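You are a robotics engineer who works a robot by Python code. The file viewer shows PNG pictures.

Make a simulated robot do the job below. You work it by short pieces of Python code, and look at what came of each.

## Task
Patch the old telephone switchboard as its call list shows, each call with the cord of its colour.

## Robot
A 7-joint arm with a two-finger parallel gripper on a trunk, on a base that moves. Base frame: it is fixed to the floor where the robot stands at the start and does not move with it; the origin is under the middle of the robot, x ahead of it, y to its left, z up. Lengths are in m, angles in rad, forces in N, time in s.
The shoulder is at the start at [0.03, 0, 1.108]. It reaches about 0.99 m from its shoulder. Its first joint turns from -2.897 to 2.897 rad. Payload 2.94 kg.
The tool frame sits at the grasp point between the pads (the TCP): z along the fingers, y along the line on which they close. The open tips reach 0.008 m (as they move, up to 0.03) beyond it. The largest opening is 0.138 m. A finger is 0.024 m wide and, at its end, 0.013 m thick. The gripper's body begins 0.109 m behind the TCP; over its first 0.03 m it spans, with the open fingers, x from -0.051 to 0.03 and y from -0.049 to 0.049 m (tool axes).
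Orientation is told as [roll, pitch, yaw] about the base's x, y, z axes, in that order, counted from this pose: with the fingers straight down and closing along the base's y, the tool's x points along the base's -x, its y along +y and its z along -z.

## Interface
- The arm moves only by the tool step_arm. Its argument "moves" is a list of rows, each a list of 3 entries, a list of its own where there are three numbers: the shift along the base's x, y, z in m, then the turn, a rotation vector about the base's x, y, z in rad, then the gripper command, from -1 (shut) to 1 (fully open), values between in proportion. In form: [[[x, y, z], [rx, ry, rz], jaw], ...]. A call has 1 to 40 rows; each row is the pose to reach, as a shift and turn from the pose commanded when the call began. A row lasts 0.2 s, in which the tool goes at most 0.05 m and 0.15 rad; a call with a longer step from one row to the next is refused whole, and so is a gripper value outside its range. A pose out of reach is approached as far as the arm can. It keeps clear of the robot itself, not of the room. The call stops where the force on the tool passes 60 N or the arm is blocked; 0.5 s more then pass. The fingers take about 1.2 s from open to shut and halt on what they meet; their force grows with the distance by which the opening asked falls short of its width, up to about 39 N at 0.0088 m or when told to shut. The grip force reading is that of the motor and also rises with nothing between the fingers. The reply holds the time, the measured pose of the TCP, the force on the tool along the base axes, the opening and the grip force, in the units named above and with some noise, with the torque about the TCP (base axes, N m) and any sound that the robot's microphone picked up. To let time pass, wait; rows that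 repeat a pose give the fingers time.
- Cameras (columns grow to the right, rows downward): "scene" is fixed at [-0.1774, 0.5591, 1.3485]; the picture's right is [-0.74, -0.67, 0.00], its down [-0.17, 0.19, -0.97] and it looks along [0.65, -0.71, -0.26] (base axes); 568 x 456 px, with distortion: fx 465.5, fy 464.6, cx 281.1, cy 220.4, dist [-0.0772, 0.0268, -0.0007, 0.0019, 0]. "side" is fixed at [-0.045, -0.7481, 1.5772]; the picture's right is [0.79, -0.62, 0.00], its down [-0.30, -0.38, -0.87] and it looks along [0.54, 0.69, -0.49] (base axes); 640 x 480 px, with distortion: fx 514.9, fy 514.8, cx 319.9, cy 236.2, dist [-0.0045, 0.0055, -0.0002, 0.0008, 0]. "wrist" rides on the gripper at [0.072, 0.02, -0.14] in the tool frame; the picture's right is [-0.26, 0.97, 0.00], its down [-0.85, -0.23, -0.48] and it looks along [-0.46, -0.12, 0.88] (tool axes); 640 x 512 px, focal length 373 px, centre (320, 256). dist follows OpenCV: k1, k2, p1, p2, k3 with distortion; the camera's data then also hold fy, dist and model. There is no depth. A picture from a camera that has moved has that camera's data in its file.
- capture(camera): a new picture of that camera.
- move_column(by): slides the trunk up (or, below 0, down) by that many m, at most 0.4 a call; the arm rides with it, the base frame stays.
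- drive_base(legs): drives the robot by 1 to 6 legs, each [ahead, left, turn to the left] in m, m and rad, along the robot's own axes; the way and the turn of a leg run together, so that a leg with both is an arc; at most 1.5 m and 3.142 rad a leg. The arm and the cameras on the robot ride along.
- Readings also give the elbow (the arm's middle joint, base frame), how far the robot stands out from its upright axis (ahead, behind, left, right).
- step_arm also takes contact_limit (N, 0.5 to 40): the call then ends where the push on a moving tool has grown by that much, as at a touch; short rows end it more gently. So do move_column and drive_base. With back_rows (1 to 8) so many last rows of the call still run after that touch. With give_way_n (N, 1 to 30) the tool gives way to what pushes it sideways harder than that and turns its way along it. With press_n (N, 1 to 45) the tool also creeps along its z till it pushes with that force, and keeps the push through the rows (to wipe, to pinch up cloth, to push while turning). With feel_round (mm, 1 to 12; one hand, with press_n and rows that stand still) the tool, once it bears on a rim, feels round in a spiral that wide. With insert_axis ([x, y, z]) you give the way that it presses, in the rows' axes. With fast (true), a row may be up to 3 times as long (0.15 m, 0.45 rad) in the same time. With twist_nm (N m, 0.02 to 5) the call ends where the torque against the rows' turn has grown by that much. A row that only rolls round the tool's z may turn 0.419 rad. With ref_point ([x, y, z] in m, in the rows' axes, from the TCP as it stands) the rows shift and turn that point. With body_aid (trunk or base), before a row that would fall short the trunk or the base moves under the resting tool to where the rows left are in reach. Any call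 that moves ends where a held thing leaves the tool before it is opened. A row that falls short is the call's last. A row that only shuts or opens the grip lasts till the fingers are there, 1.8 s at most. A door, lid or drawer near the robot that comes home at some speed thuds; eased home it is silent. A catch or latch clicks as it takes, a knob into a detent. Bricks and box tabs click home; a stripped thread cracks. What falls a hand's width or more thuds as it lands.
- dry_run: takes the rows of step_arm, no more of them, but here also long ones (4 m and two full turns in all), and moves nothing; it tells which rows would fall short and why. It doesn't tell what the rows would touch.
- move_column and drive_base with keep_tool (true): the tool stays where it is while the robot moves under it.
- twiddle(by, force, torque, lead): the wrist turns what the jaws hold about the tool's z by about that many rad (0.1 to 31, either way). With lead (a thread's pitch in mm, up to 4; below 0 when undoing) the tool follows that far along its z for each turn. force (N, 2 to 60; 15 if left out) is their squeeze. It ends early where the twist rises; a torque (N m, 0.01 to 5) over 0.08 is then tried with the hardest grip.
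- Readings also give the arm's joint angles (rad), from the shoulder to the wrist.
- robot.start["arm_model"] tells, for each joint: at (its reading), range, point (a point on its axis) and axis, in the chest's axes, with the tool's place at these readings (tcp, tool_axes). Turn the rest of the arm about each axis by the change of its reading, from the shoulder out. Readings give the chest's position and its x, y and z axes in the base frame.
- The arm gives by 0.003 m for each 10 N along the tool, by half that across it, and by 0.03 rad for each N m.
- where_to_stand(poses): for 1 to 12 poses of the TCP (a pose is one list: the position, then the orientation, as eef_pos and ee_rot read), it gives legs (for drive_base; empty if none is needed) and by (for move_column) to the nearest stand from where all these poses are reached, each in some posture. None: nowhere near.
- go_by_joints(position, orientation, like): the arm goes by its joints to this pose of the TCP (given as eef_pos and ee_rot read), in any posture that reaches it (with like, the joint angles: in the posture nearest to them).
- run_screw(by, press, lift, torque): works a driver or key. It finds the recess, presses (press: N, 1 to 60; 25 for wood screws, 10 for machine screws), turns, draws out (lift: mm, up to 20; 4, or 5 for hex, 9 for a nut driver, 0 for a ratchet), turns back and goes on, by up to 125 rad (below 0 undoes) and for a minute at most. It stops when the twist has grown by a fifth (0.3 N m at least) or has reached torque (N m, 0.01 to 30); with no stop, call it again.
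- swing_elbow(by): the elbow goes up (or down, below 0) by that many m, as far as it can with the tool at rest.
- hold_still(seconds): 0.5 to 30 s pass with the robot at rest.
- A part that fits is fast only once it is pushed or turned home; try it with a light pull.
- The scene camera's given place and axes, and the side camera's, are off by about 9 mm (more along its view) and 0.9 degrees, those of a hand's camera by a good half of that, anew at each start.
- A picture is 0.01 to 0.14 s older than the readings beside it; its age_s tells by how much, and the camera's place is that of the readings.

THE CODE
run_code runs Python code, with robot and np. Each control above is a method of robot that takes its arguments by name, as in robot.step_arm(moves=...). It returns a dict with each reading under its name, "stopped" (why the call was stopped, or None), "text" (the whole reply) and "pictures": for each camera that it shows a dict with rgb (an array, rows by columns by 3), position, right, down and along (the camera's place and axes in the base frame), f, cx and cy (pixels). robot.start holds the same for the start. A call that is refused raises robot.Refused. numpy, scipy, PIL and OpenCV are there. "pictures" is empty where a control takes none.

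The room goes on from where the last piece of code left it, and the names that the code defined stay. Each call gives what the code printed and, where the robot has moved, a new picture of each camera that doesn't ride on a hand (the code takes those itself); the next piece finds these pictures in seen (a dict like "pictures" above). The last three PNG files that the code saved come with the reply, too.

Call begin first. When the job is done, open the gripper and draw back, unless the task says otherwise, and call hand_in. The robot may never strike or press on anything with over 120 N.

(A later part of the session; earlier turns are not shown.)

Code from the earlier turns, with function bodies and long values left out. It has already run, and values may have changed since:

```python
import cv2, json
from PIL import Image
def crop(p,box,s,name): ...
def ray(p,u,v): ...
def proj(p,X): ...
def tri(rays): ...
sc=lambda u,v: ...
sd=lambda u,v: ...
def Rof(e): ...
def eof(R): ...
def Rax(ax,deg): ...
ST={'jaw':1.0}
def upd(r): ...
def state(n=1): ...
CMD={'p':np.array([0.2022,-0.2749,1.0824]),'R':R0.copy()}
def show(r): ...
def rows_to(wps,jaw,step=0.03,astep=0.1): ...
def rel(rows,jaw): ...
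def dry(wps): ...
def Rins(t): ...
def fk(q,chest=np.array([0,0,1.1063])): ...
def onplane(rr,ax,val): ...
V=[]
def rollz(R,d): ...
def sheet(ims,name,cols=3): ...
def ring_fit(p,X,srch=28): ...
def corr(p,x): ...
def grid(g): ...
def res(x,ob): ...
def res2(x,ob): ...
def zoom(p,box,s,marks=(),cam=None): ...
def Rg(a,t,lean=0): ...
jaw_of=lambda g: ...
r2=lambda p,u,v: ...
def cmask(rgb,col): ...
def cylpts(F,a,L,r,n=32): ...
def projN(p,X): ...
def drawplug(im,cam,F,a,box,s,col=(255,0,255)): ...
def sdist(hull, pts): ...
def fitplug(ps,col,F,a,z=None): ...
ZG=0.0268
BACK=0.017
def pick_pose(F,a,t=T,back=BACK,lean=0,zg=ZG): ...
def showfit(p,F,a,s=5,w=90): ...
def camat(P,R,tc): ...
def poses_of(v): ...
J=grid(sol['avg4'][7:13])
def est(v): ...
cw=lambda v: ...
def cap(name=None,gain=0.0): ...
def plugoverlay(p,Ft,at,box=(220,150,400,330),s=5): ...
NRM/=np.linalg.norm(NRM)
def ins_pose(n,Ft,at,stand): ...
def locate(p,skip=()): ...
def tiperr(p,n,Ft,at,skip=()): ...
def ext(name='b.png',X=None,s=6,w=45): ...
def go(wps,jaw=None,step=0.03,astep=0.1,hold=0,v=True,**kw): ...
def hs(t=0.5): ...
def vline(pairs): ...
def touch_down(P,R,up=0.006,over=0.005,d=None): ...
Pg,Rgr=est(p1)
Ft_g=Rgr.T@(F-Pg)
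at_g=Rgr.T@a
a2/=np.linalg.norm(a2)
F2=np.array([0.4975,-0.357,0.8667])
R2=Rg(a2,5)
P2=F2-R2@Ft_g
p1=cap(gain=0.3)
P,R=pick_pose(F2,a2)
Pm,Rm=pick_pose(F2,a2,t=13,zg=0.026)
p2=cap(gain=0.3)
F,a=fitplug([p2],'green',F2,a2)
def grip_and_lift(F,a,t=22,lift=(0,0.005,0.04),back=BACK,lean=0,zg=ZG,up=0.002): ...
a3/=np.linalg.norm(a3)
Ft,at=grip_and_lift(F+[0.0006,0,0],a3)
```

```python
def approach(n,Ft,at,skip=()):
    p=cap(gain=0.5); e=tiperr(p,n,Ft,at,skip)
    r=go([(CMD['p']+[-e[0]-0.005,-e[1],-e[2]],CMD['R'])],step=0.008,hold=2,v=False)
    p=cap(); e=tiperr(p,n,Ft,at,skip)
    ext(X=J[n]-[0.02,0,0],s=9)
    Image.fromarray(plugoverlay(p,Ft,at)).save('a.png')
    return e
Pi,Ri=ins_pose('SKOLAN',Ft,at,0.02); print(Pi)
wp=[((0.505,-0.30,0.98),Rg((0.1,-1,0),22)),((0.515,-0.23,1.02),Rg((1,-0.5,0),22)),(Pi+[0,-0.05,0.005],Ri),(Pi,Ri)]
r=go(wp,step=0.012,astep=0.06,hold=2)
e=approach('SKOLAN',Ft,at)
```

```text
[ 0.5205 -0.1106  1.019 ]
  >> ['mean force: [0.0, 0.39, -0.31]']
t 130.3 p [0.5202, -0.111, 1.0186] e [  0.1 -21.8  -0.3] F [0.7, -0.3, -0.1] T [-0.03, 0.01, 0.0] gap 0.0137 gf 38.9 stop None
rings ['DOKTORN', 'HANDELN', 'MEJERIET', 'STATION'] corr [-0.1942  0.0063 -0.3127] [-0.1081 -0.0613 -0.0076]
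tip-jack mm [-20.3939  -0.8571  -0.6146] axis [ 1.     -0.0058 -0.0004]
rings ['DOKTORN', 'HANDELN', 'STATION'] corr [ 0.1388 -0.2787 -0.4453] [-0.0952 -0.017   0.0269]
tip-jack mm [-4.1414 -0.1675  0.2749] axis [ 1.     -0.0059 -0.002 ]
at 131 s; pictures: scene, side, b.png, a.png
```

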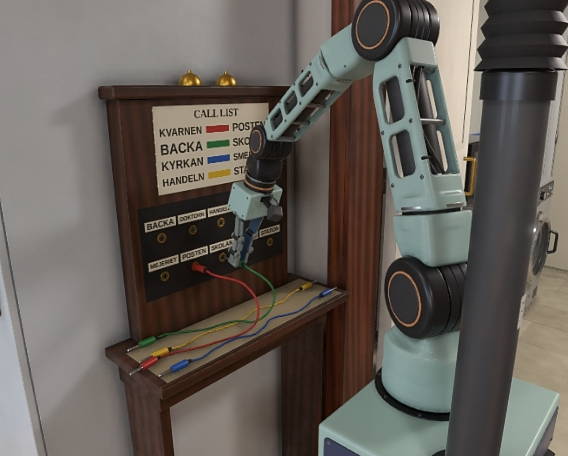

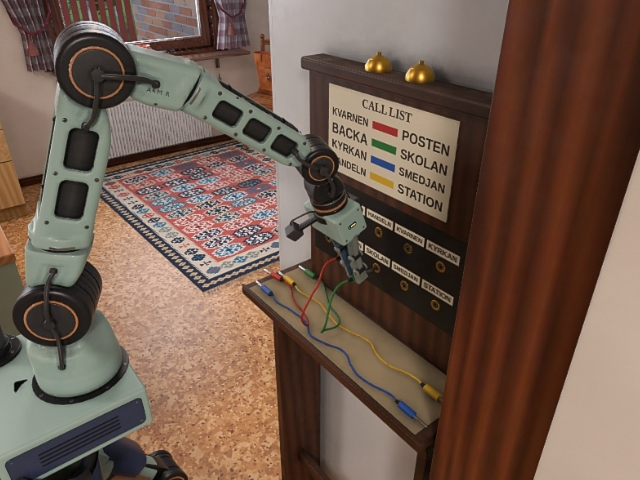

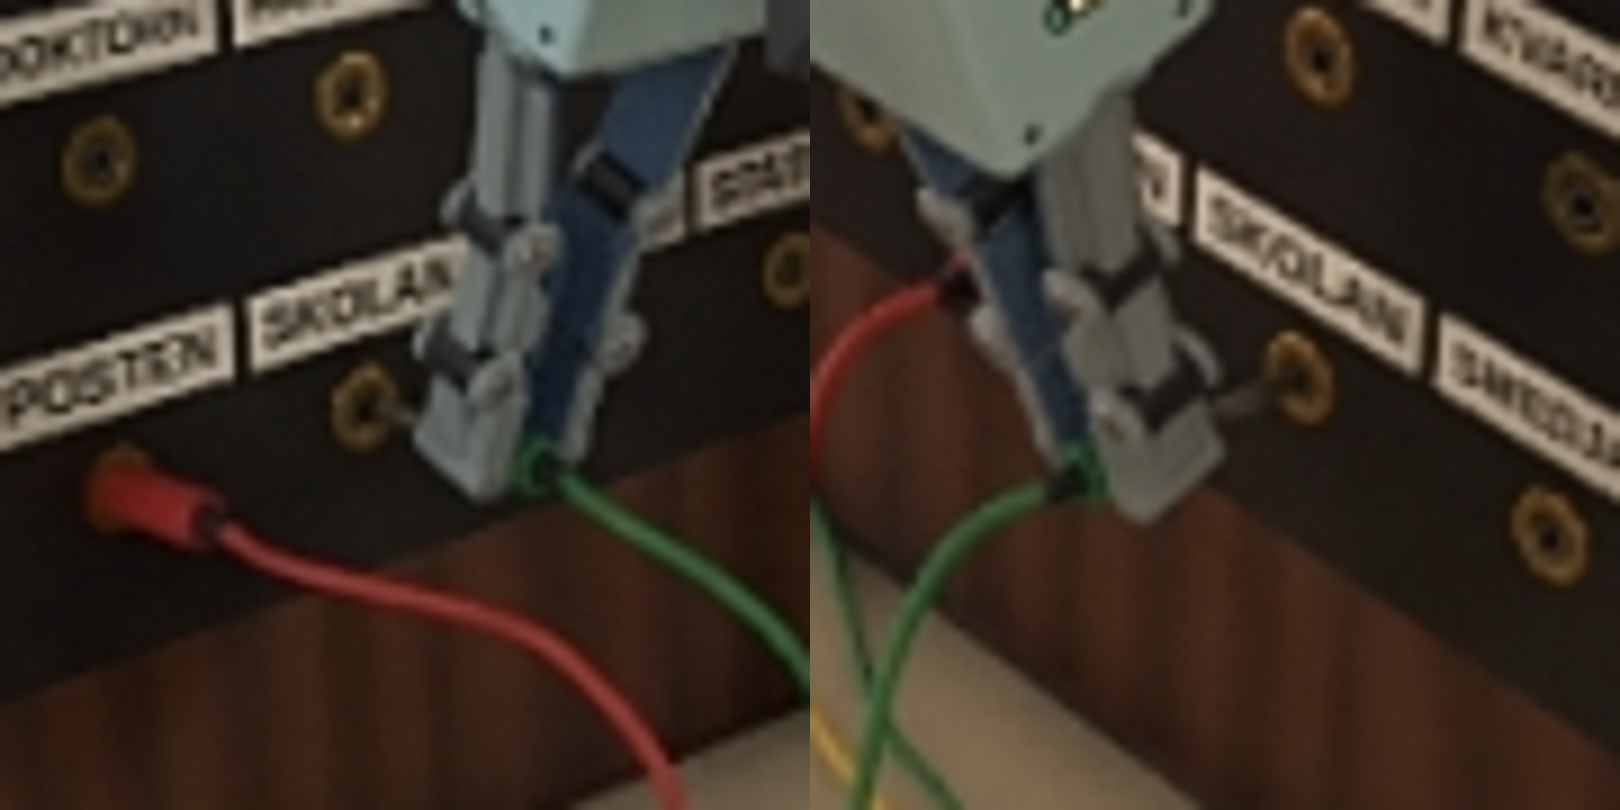

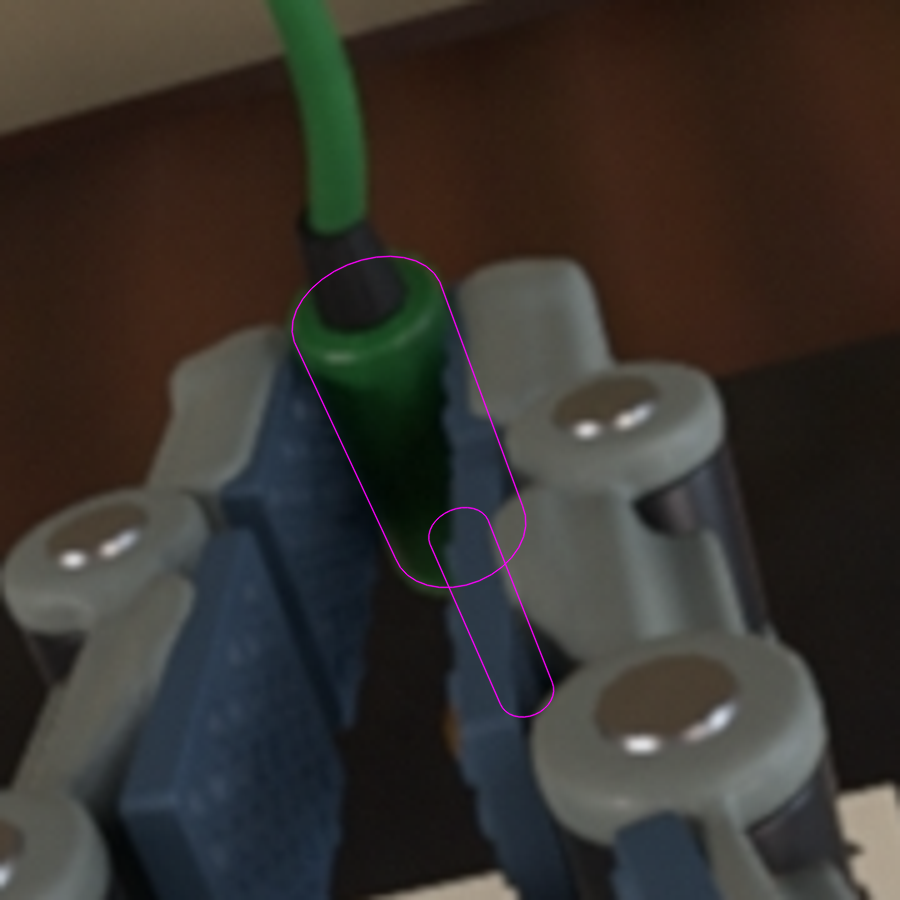

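```python
def insert(n,Ft,at,e,skip=()):
    X0=CMD['p'][0]-e[0]
    r=go([(CMD['p']+[0,-0.7*e[1],-0.7*e[2]],CMD['R'])],hold=1,v=False)
    r=go([(CMD['p']+NRM*0.013,CMD['R'])],step=0.0015,contact_limit=4); print('depth',CMD['p'][0]-X0)
    if r['stopped']: return False
    r=go([(CMD['p']+NRM*0.012,CMD['R'])],step=0.002,contact_limit=10); print('depth',CMD['p'][0]-X0)
    if r['stopped']: return False
    r=go([(CMD['p']+NRM*(0.0365-(CMD['p'][0]-X0)),CMD['R'])],step=0.0015,contact_limit=15,hold=1); print('depth',CMD['p'][0]-X0)
    hs()
    p=cap(); tiperr(p,n,Ft,at,skip)
    Image.fromarray(plugoverlay(p,Ft,at)).save('a.png')
    return True
def pulltest(n,Ft,at,skip=()):
    f=float(ST['r']['force'][0])
    r=go([(CMD['p']-NRM*0.007,CMD['R'])],step=0.001,hold=3)
    p=cap(); tiperr(p,n,Ft,at,skip)
    r=go([(CMD['p']+NRM*0.0025,CMD['R'])],step=0.001,hold=2)
ok=insert('SKOLAN',Ft,at,e)
if ok: pulltest('SKOLAN',Ft,at)
ext(X=J['SKOLAN']-[0.02,0,0],s=9)
```

```text
t 133.7 p [0.5481, -0.1093, 1.0213] e [  0.  -21.6  -0.5] F [-0.9, -0.5, -0.8] T [0.0, 0.04, -0.05] gap 0.0137 gf 38.8 stop None
depth 0.008858523855791889
t 135.4 p [0.5576, -0.1105, 1.0206] e [  0.  -21.4  -0.6] F [-5.6, -2.0, -0.5] T [-0.05, 0.08, -0.04] gap 0.0137 gf 39.2 stop None
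depth 0.020858427856943917
  >> ['heard: snap']
t 137.9 p [0.5689, -0.111, 1.0204] e [  0.1 -21.4  -0.2] F [-11.0, -1.9, 0.7] T [-0.06, 0.22, -0.06] gap 0.0137 gf 38.4 stop None
depth 0.036499874868924476
t 138.4 p [0.5689, -0.111, 1.0204] e [  0.1 -21.4  -0.2] F [-12.1, -1.4, 0.7] T [-0.07, 0.19, -0.06] gap 0.0137 gf 38.6 stop None
rings ['HANDELN', 'SMEDJAN', 'STATION'] corr [-0.8937  0.381   0.1569] [-0.1408 -0.054   0.0156]
tip-jack mm [29.5786  0.1497 -0.1529] axis [ 1.     -0.0038 -0.0066]
  >> ['mean force: [1.5, -1.67, -2.7]']
t 140.5 p [0.5687, -0.1111, 1.02] e [ -0.1 -22.   -0.2] F [1.4, -2.5, -3.2] T [-0.05, 0.1, -0.07] gap 0.0137 gf 39.1 stop None
rings ['HANDELN', 'SMEDJAN', 'STATION'] corr [-0.0149  0.3376 -0.4424] [-0.1092 -0.0759  0.0739]
tip-jack mm [29.5109  0.2252  0.0522] axis [ 1.     -0.0026  0.0024]
  >> ['mean force: [-2.52, -1.39, -1.57]']
t 141.6 p [0.5688, -0.1111, 1.0202] e [  0.1 -21.7  -0.1] F [-2.7, -0.8, -2.0] T [-0.07, 0.1, -0.03] gap 0.0137 gf 39.3 stop None
at 142 s; pictures: scene, side, a.png, b.png
```

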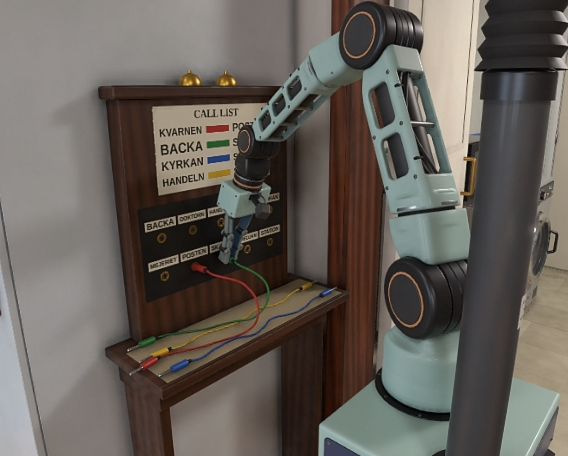

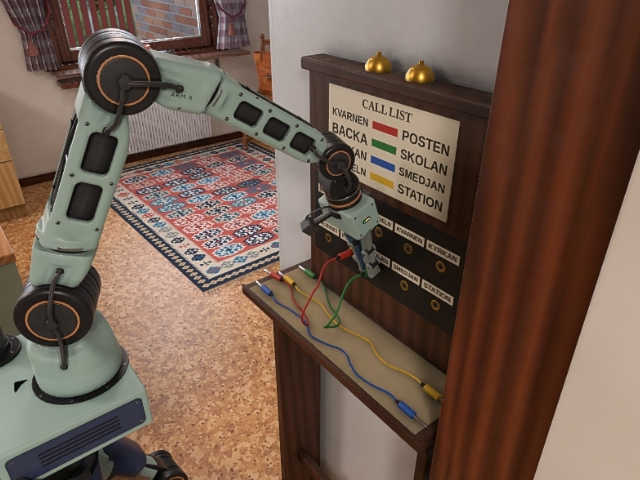

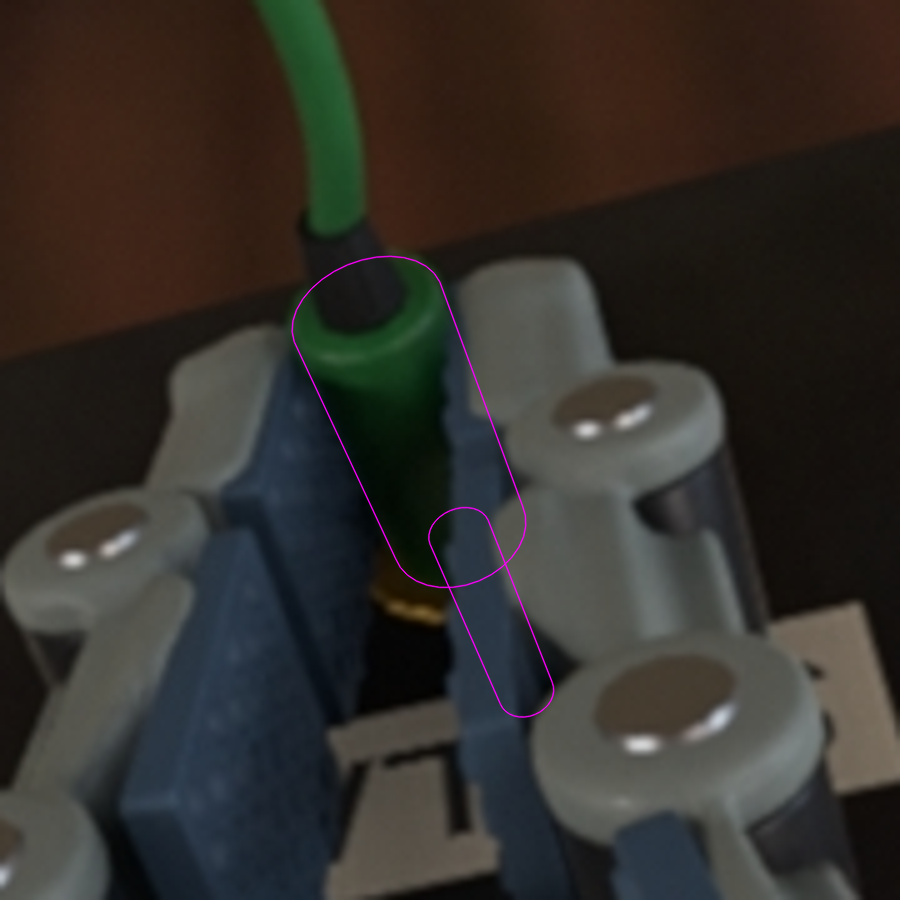

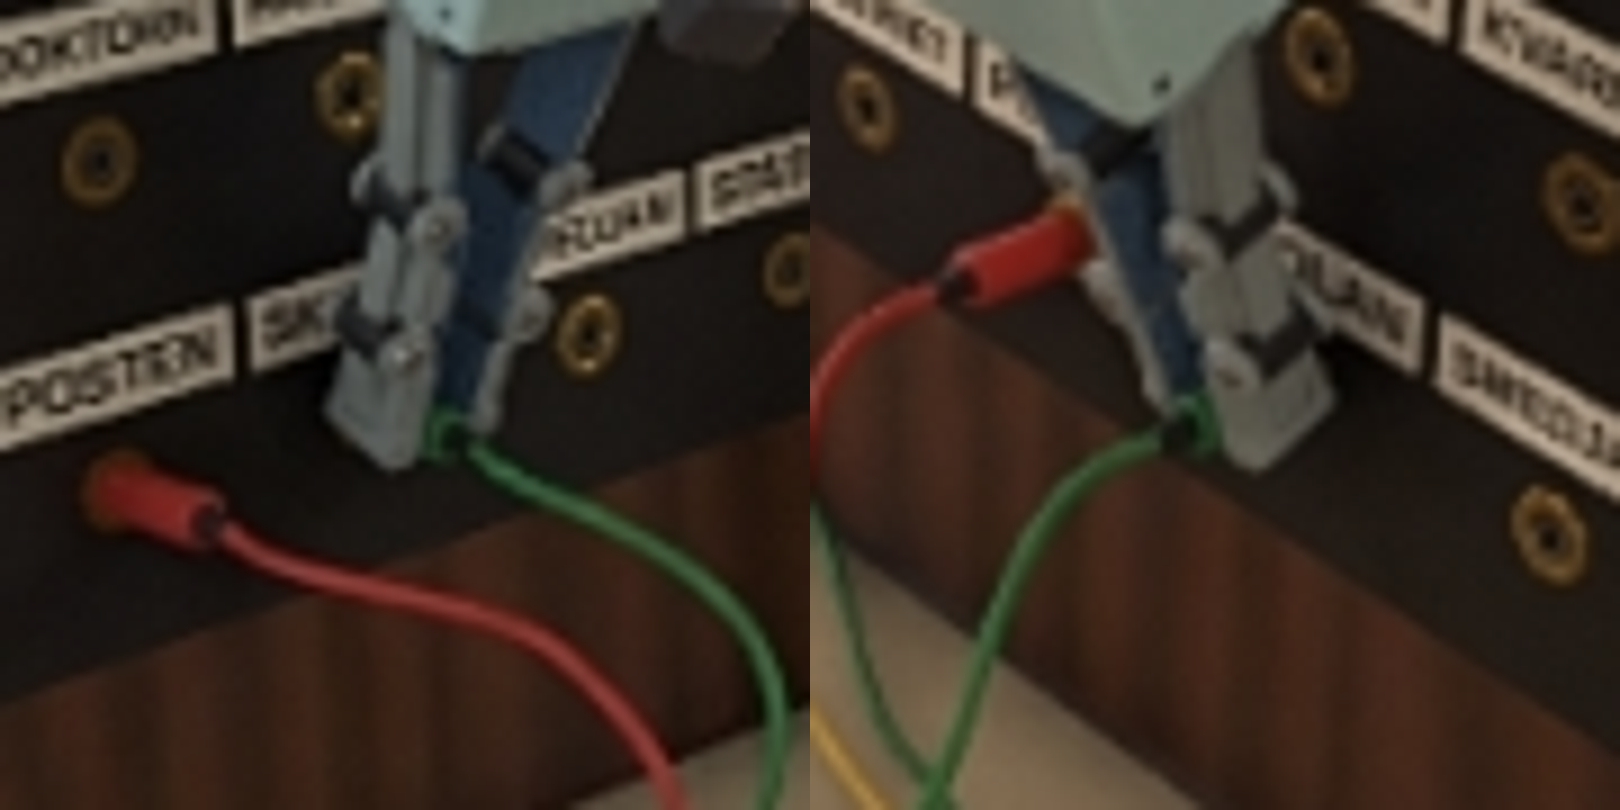

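```python
def release():
    r=go([(CMD['p'],CMD['R'])],jaw=jaw_of(0.032),hold=3,v=False)
    r=go([(CMD['p']+[-0.015,0,0.03],CMD['R']),(CMD['p']+[-0.06,0,0.06],CMD['R'])],step=0.01,hold=2)
release()
p=cap('c.png',gain=0.5)
def hover(col,F,a,via,t=22,lean=0,h=0.03,gap=0.045,back=BACK):
    a=np.array(a,float);a/=np.linalg.norm(a)
    P,R=pick_pose(F,a,t,back,lean)
    r=go(via+[(P+[0,0,0.075],R)],jaw=jaw_of(gap),hold=2,v=False)
    if r['stopped']: print(r['text']); return F,a
    p1=cap(gain=0.3); F,a=fitplug([p1],col,F,a); print(F,a)
    P,R=pick_pose(F,a,t,back,lean)
    r=go([(P+[0,0,h],R)],step=0.01,hold=2); print(r['joint angles'])
    p2=cap(gain=0.3); F,a=fitplug([p1,p2],col,F,a,z=0.8667); print(F,a,fitplug([p2],col,F,a))
    sheet([showfit(p1,F,a),showfit(p2,F,a)],'a.png',2)
    return F,a
F,a=hover('yellow',np.array([0.532,-0.356,0.8667]),(0,-1,0),[((0.50,-0.25,1.07),Rg((1,-0.5,0),20)),((0.51,-0.32,1.03),Rg((0.1,-1,0),22))],gap=0.035)
```

```text
>> ['mean force: [0.16, -0.12, 0.41]']
t 145.3 p [0.5105, -0.1087, 1.0792] e [  0.1 -21.8  -0.2] F [-0.3, 0.3, -0.2] T [0.02, -0.03, -0.01] gap 0.0319 gf 0.0 stop None
[ 0.5295 -0.3558  0.8667] [-0.027  -0.9996  0.    ]
  >> ['mean force: [0.22, -0.58, -0.15]']
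t 151.1 p [0.5309, -0.3293, 0.9223] e [  0.  -22.2 -91.8] F [0.8, -0.3, -0.6] T [-0.01, 0.02, 0.01] gap 0.0355 gf 0.0 stop None
[0.258, 0.705, -0.237, 1.543, -0.291, 0.775, 1.368]
[ 0.5293 -0.3561  0.8667] [-0.0502 -0.9987  0.    ] (array([ 0.5294, -0.3562,  0.8667]), array([-0.0721, -0.9974,  0.    ]))
at 151 s; pictures: scene, side, c.png, a.png
```

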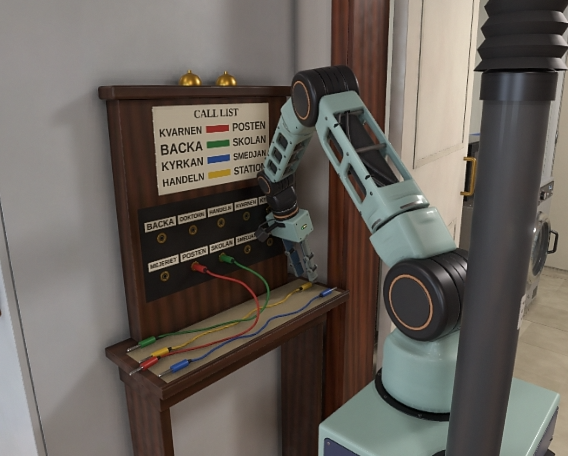

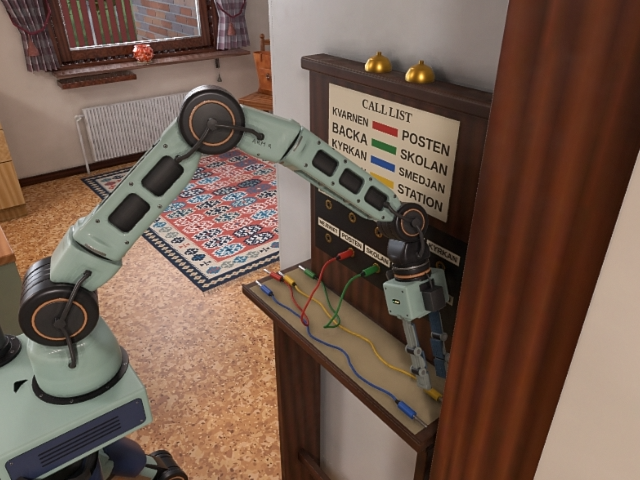

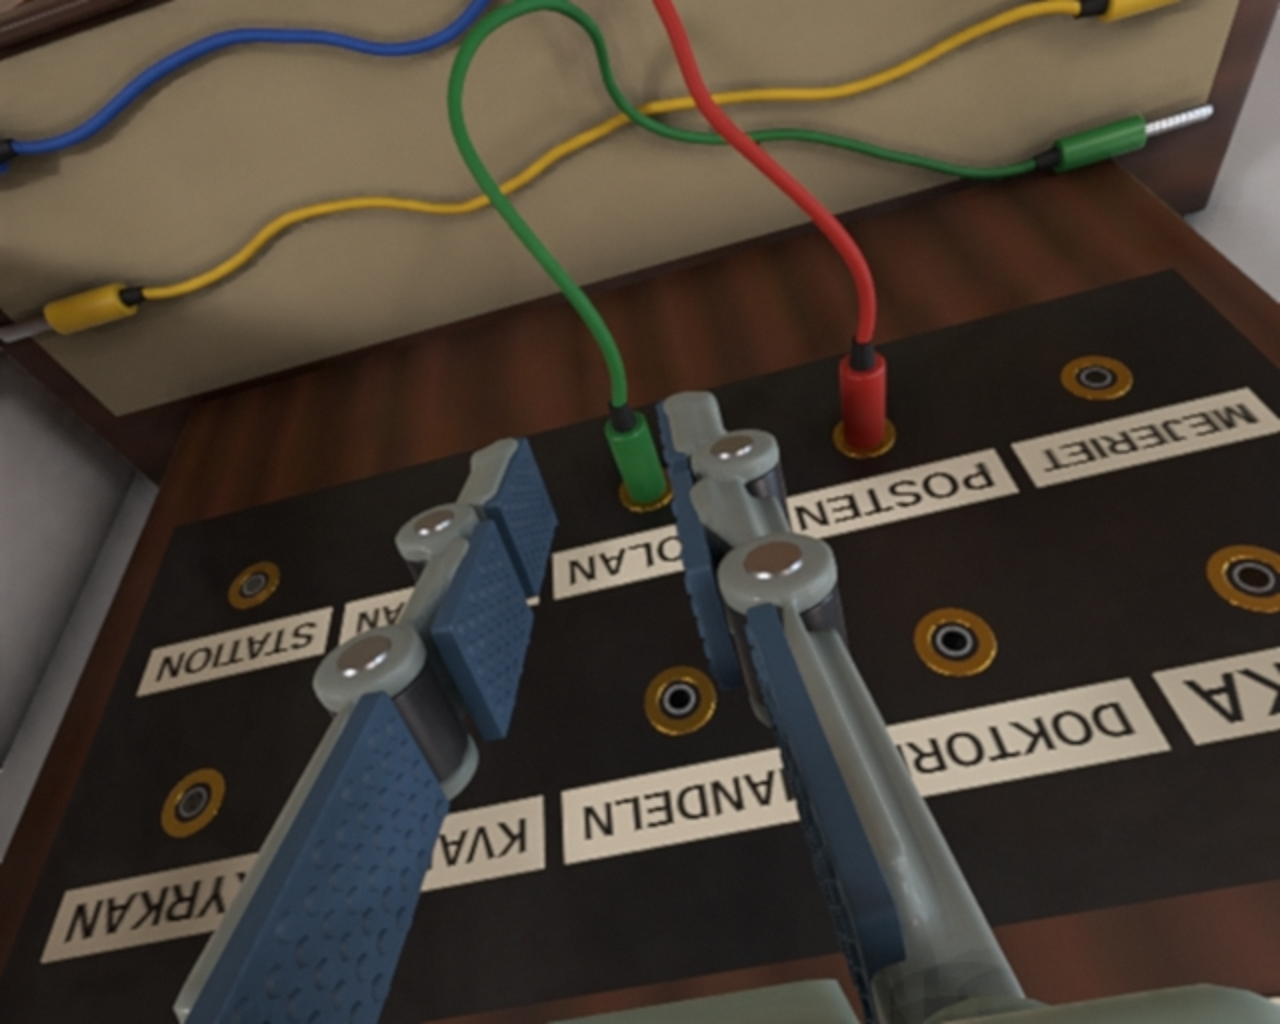

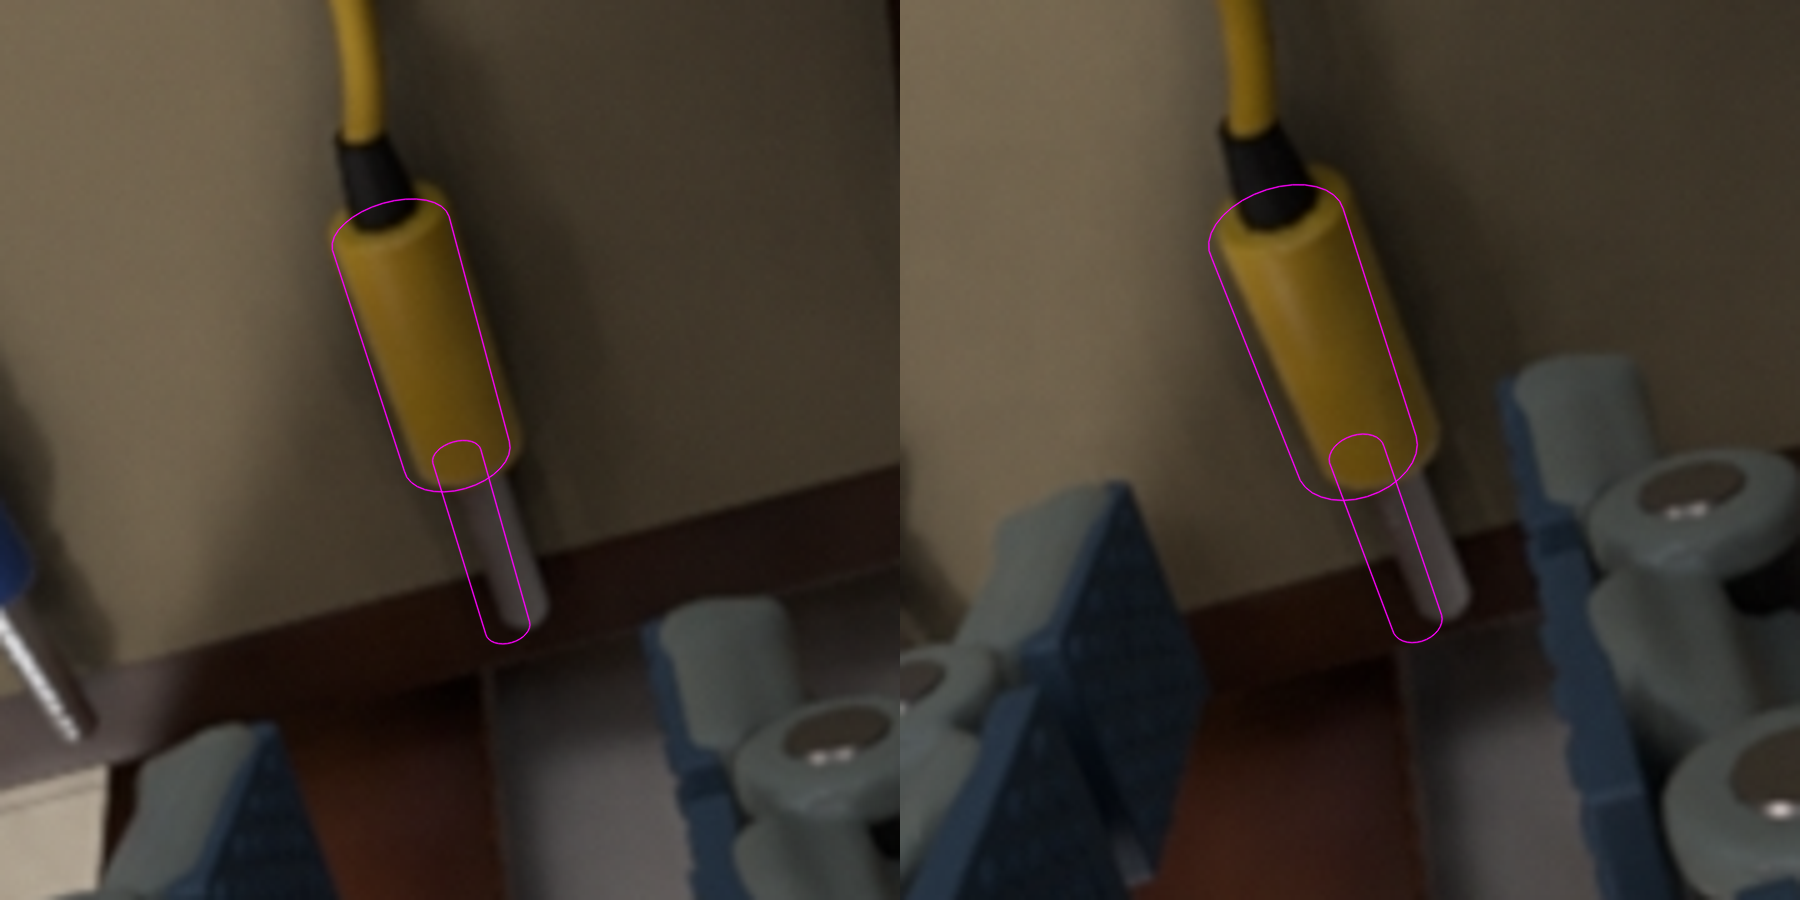

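```python
def cmask(rgb,col):
    hsv=cv2.cvtColor(rgb,cv2.COLOR_RGB2HSV).astype(float); h,s,v=hsv[...,0]*2,hsv[...,1]/255,hsv[...,2]/255
    if col=='red': return ((h<10)|(h>345))&(s>0.4)&(v>0.16)
    if col=='blue': return (h>210)&(h<245)&(s>0.4)&(v>0.12)
    if col=='green': return (h>85)&(h<160)&(s>0.33)&(v>0.08)
    if col=='yellow': return (h>34)&(h<55)&(s>0.58)&(v>0.15)
p1,p2=V[-2:]
F,a=fitplug([p1,p2],'yellow',F,a,z=0.8667); print(F,a)
sheet([showfit(p1,F,a),showfit(p2,F,a)],'b.png',2)
a3=np.array([0.02,-1,0]);a3/=np.linalg.norm(a3)
P,R=pick_pose(F,a3)
r=go([(P+[0,0,0.017],R)],jaw=jaw_of(0.024),step=0.005,hold=2)
Ft,at=grip_and_lift(F,a3,up=0.005,lift=(-0.01,0.005,0.04))
```

```text
[ 0.5316 -0.3553  0.8667] [-0.0094 -1.      0.    ]
  >> ['mean force: [-0.24, 0.44, -0.33]']
t 152.2 p [0.5308, -0.3283, 0.9093] e [  0.  -22.2 -88.9] F [-0.6, -0.4, -0.4] T [0.03, -0.04, -0.01] gap 0.0235 gf 0.0 stop None
stopped True at [ 0.5311 -0.3283  0.8914] rel 0.10089509036959043 [-0.5, -0.2, 0.5]
  >> ['mean force: [-0.22, -0.35, -0.48]']
t 157.2 p [0.5297, -0.3277, 0.8913] e [  0.  -22.2 -89. ] F [0.1, 1.0, 0.0] T [0.04, 0.0, 0.02] gap 0.0141 gf 39.2 stop None
Ft [-0.016   0.      0.0335] at [-0.9262  0.      0.377 ]
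  >> ['mean force: [0.25, 0.1, -0.06]']
t 158.9 p [0.5219, -0.3244, 0.9311] e [  0.  -22.2 -89. ] F [-0.4, 0.6, -1.4] T [0.03, 0.0, 0.02] gap 0.0141 gf 38.8 stop None
at 159 s; pictures: scene, side, b.png, a.png
```

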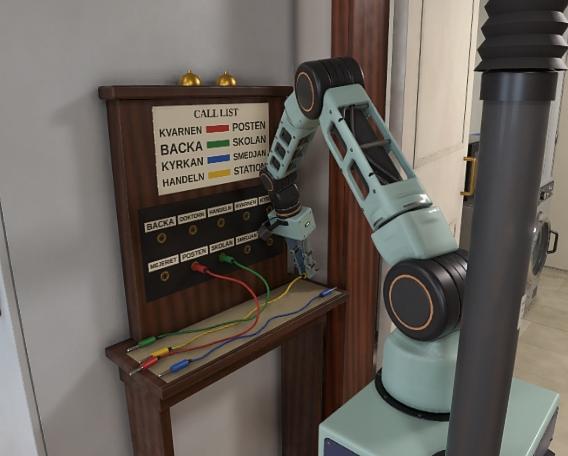

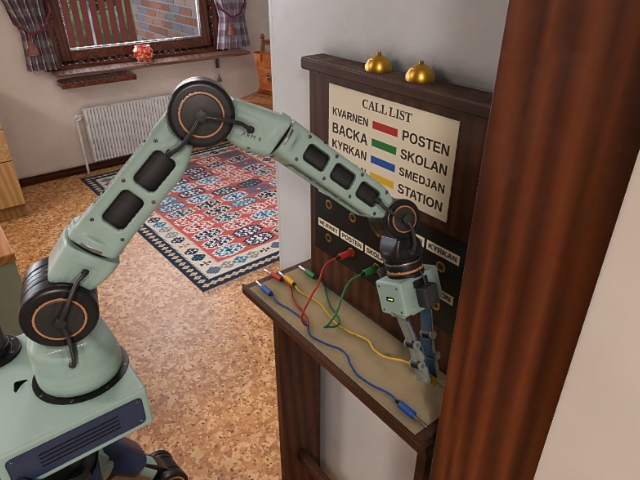

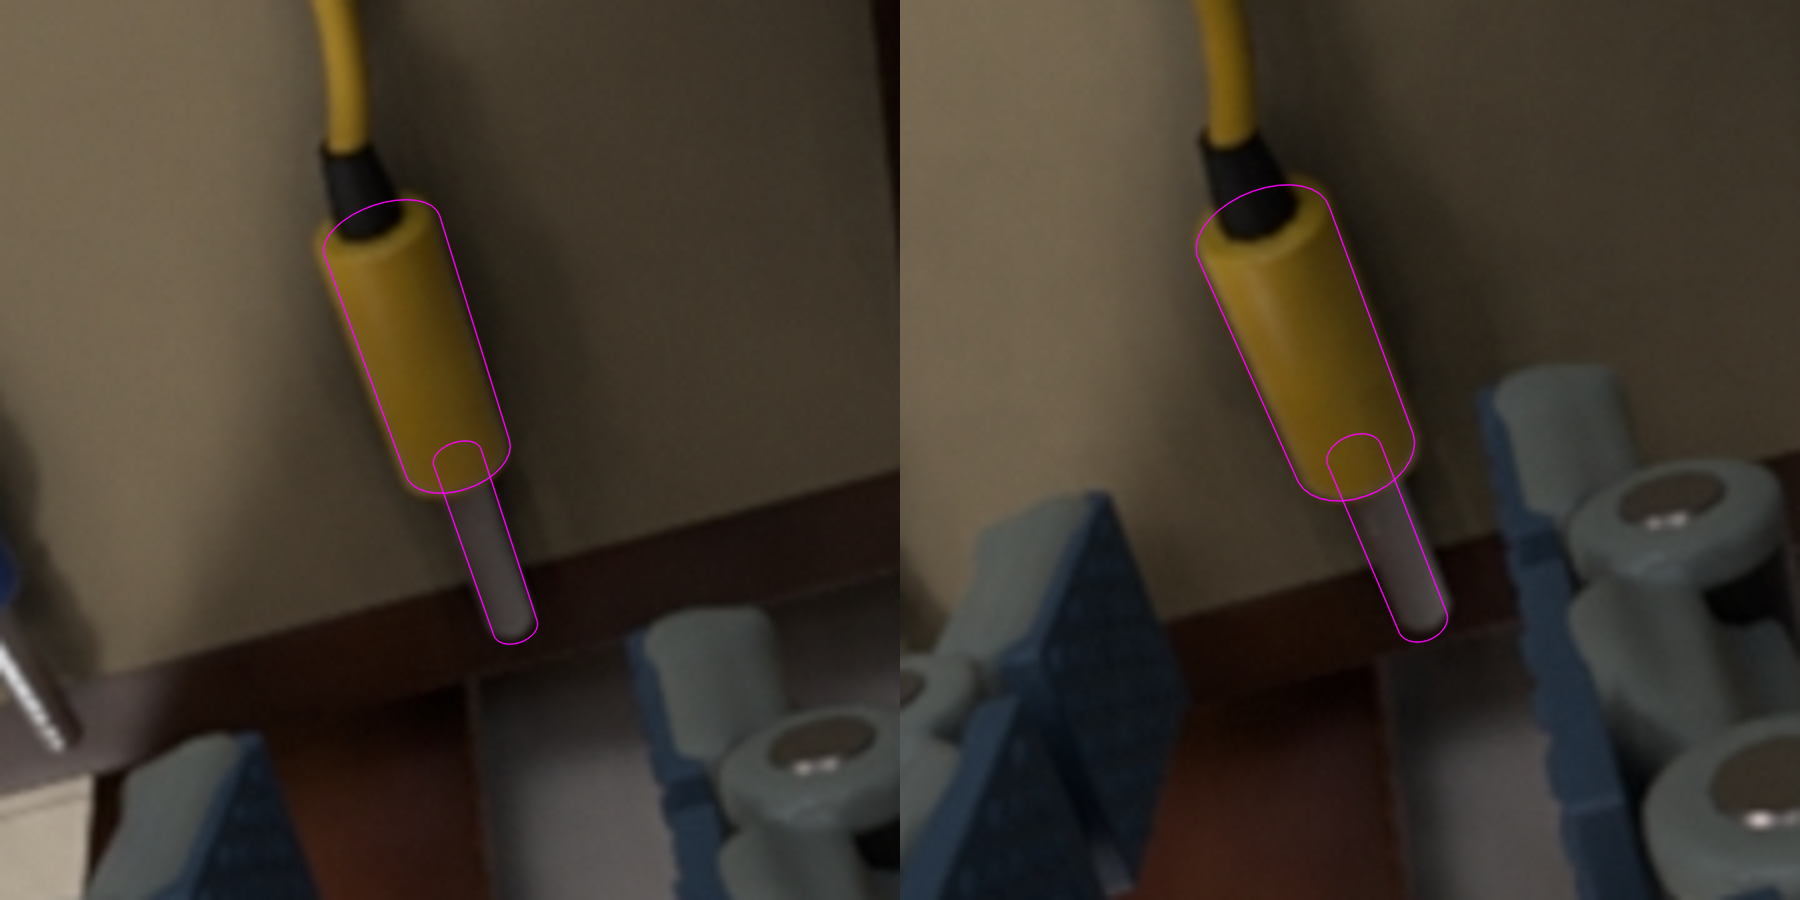

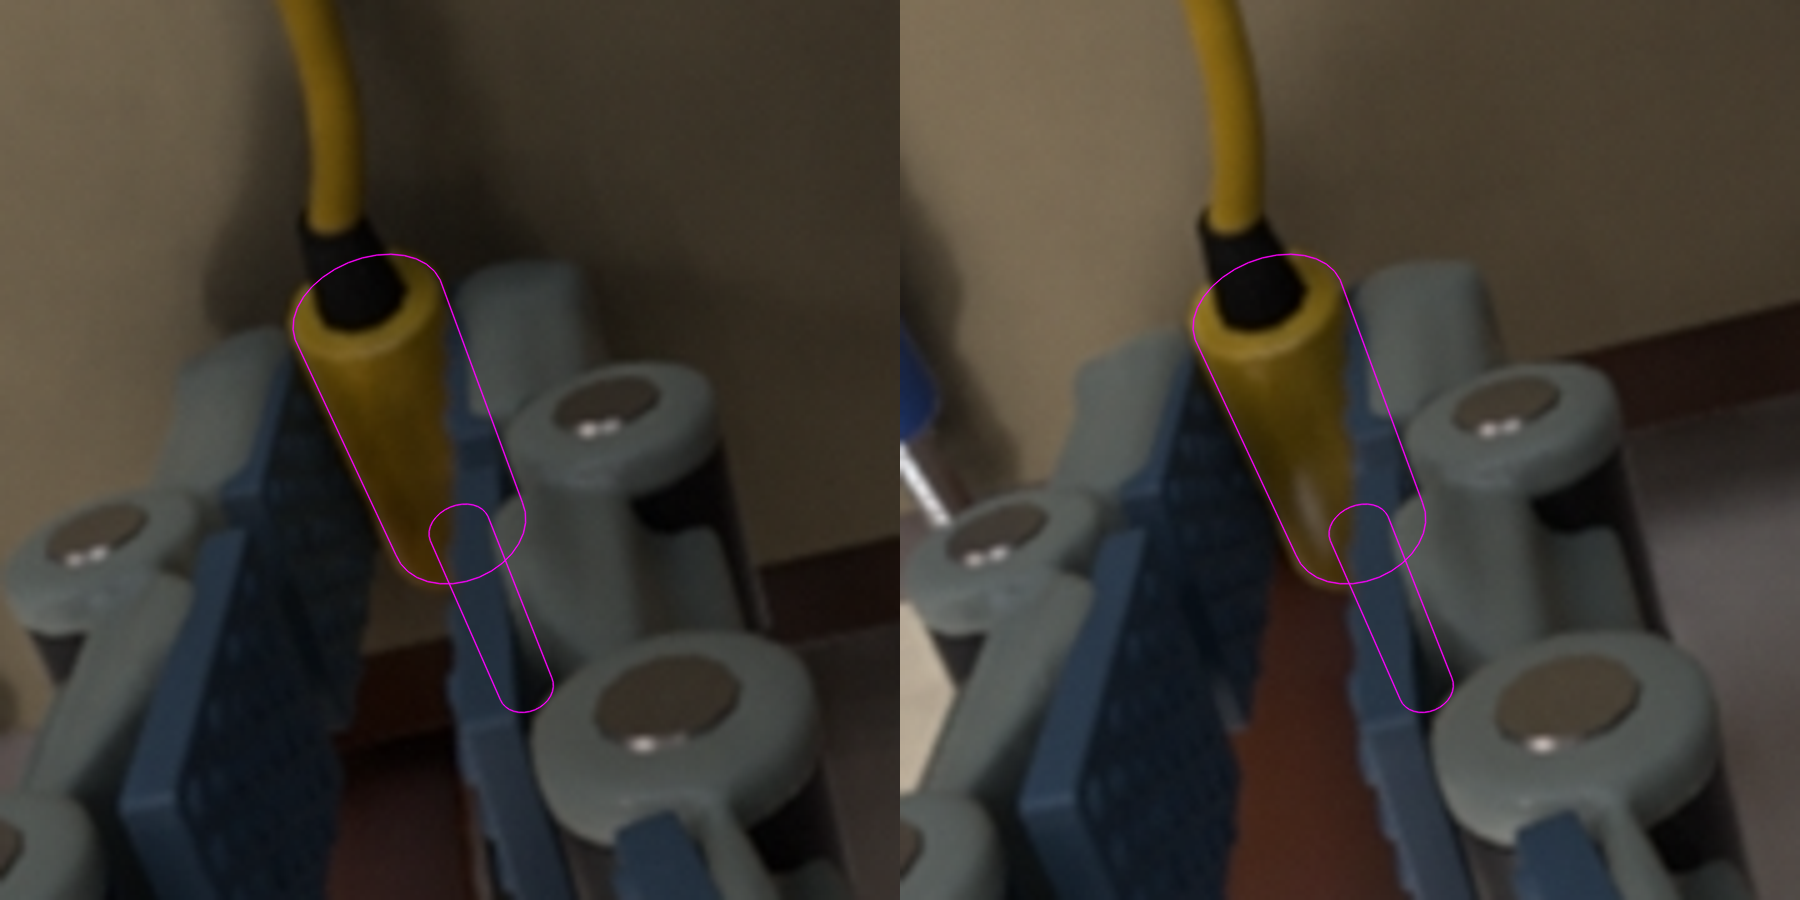

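```python
Pi,Ri=ins_pose('STATION',Ft,at,0.02); print(Pi)
wp=[((0.515,-0.30,0.98),Rg((0.3,-1,0),22)),((0.515,-0.275,1.01),Rg((1,-0.6,0),22)),(Pi,Ri)]
r=go(wp,step=0.012,astep=0.06,hold=2)
e=approach('STATION',Ft,at)
```

```text
[ 0.5196 -0.2701  1.0197]
  >> ['mean force: [-0.13, -0.33, -0.33]']
t 164.8 p [0.5183, -0.2694, 1.0194] e [ -0.1 -22.1  -0.3] F [0.2, 0.4, 0.1] T [-0.02, 0.02, -0.05] gap 0.0141 gf 38.9 stop None
rings ['KVARNEN', 'KYRKAN', 'SMEDJAN'] corr [0.7246 0.1613 0.1248] [-0.0943 -0.0092  0.0144]
tip-jack mm [-20.1386   0.9858   0.4061] axis [ 1.     -0.0041  0.0012]
rings ['KVARNEN', 'KYRKAN', 'SMEDJAN'] corr [ 0.2177  1.1163 -0.8266] [-0.0702  0.0074  0.0495]
tip-jack mm [-5.3977 -0.2745 -1.0768] axis [ 1.     -0.005   0.0014]
at 166 s; pictures: scene, side, b.png, a.png
```

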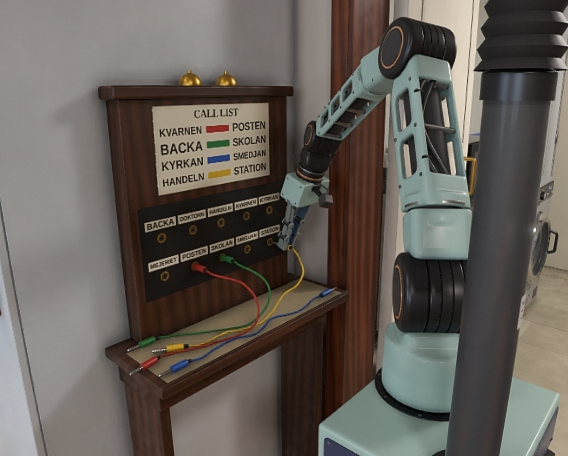

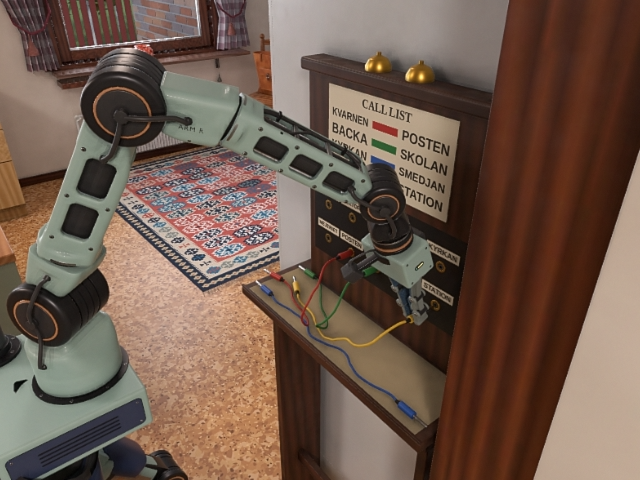

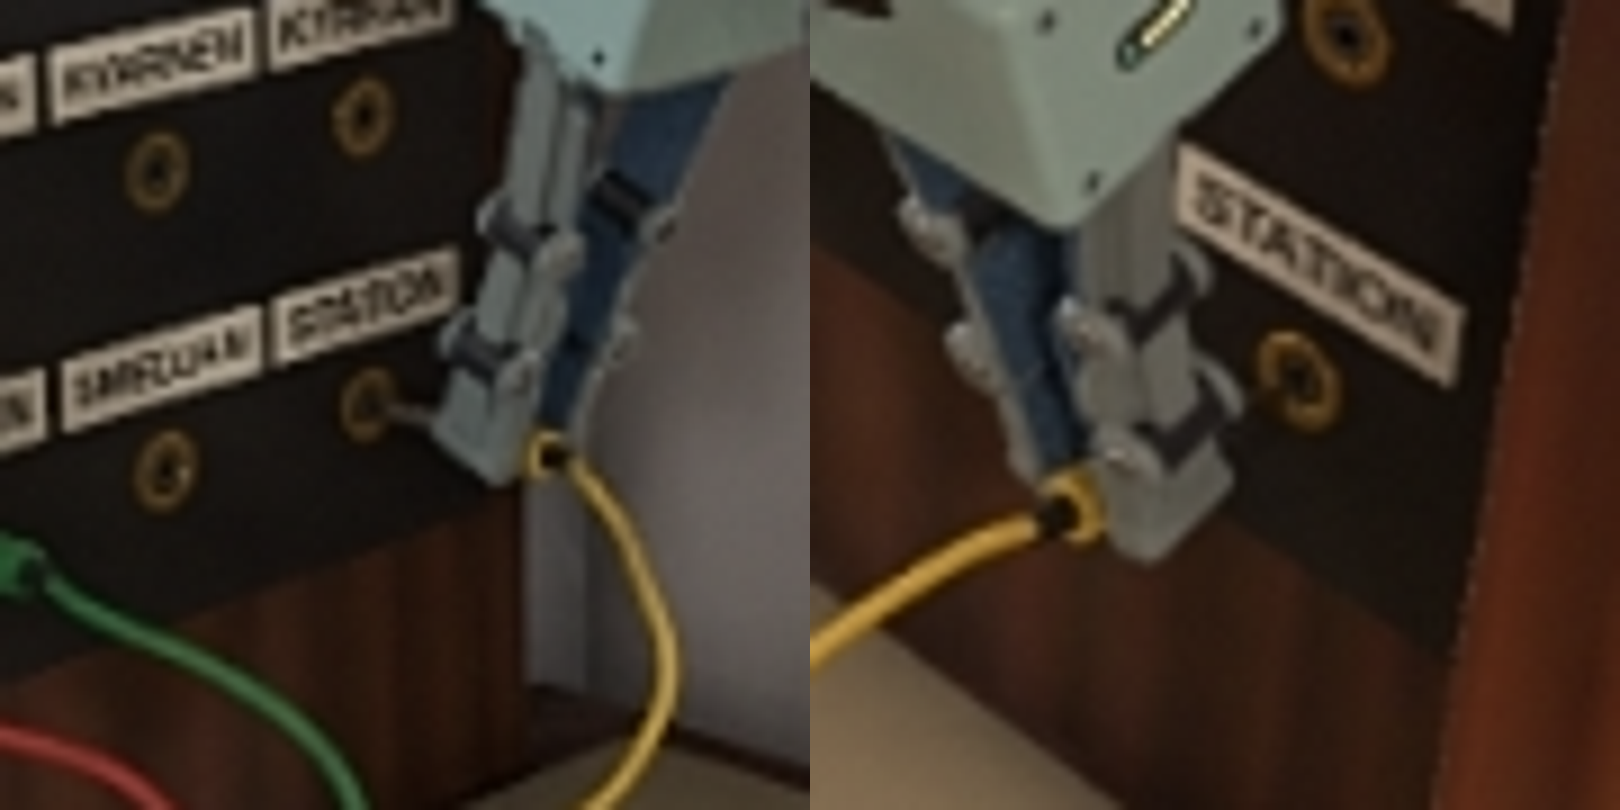

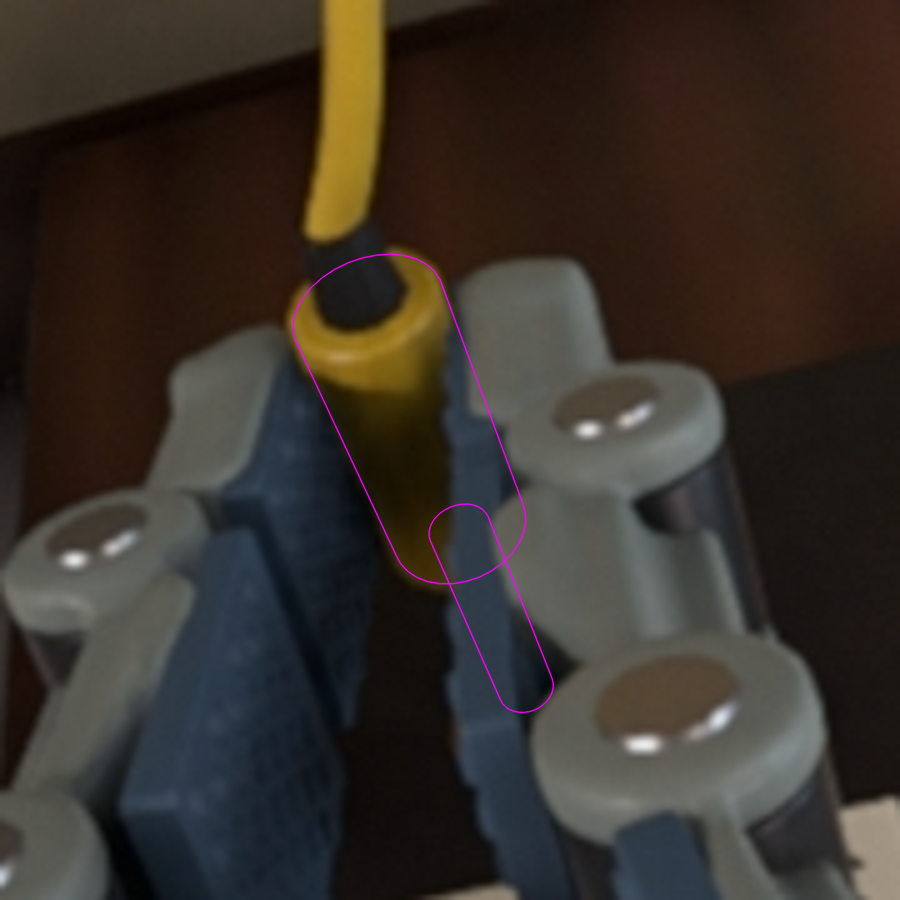

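```python
def pulltest(n,Ft,at,skip=()):
    r=go([(CMD['p']-NRM*0.008,CMD['R'])],step=0.001,hold=3)
    p=cap(); tiperr(p,n,Ft,at,skip)
    r=go([(CMD['p']+NRM*0.003,CMD['R'])],step=0.001,hold=2)
ok=insert('STATION',Ft,at,e)
if ok: pulltest('STATION',Ft,at)
ext(X=J['STATION']-[0.02,0,0],s=9)
```

```text
t 168.5 p [0.5485, -0.2707, 1.0204] e [  0.1 -21.9  -0.2] F [-1.0, 1.0, -1.5] T [0.04, 0.06, -0.02] gap 0.0141 gf 38.5 stop None
depth 0.007602162586308636
t 170.2 p [0.5574, -0.2706, 1.0211] e [  0.  -21.9  -0.2] F [-4.7, 1.1, 0.3] T [0.01, 0.11, 0.04] gap 0.0141 gf 39.1 stop None
depth 0.019602066587460665
  >> ['heard: snap']
t 172.9 p [0.5692, -0.2709, 1.0197] e [  0.2 -21.4  -0.1] F [-12.9, 1.5, 0.7] T [0.06, 0.24, 0.1] gap 0.0141 gf 39.0 stop None
depth 0.036499864818154926
t 173.4 p [0.5692, -0.2709, 1.0197] e [  0.2 -21.4  -0.2] F [-13.6, 1.6, 0.9] T [0.03, 0.24, 0.06] gap 0.0141 gf 38.5 stop None
rings ['KYRKAN', 'SMEDJAN'] corr [-0.8914  0.1016  0.2431] [-0.0629  0.0208  0.0736]
tip-jack mm [30.0847  0.1346 -0.7319] axis [ 0.9999 -0.0005 -0.0109]
  >> ['mean force: [2.17, -0.18, -2.99]']
t 175.7 p [0.5689, -0.2707, 1.0193] e [ -0.1 -22.2  -0.2] F [2.5, 0.1, -3.5] T [0.02, 0.06, -0.01] gap 0.0141 gf 38.9 stop None
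rings ['KYRKAN', 'SMEDJAN'] corr [ 0.9093  0.8879 -0.1366] [-0.056  -0.0088  0.0015]
tip-jack mm [29.9074  0.0502 -0.4103] axis [ 1.     -0.0038  0.0001]
  >> ['mean force: [-3.07, 0.46, -2.3]']
t 177.0 p [0.569, -0.2707, 1.0196] e [  0.1 -21.7  -0.2] F [-2.3, -0.3, -1.4] T [0.0, 0.07, -0.06] gap 0.0141 gf 38.3 stop None
at 177 s; pictures: scene, side, a.png, b.png
```

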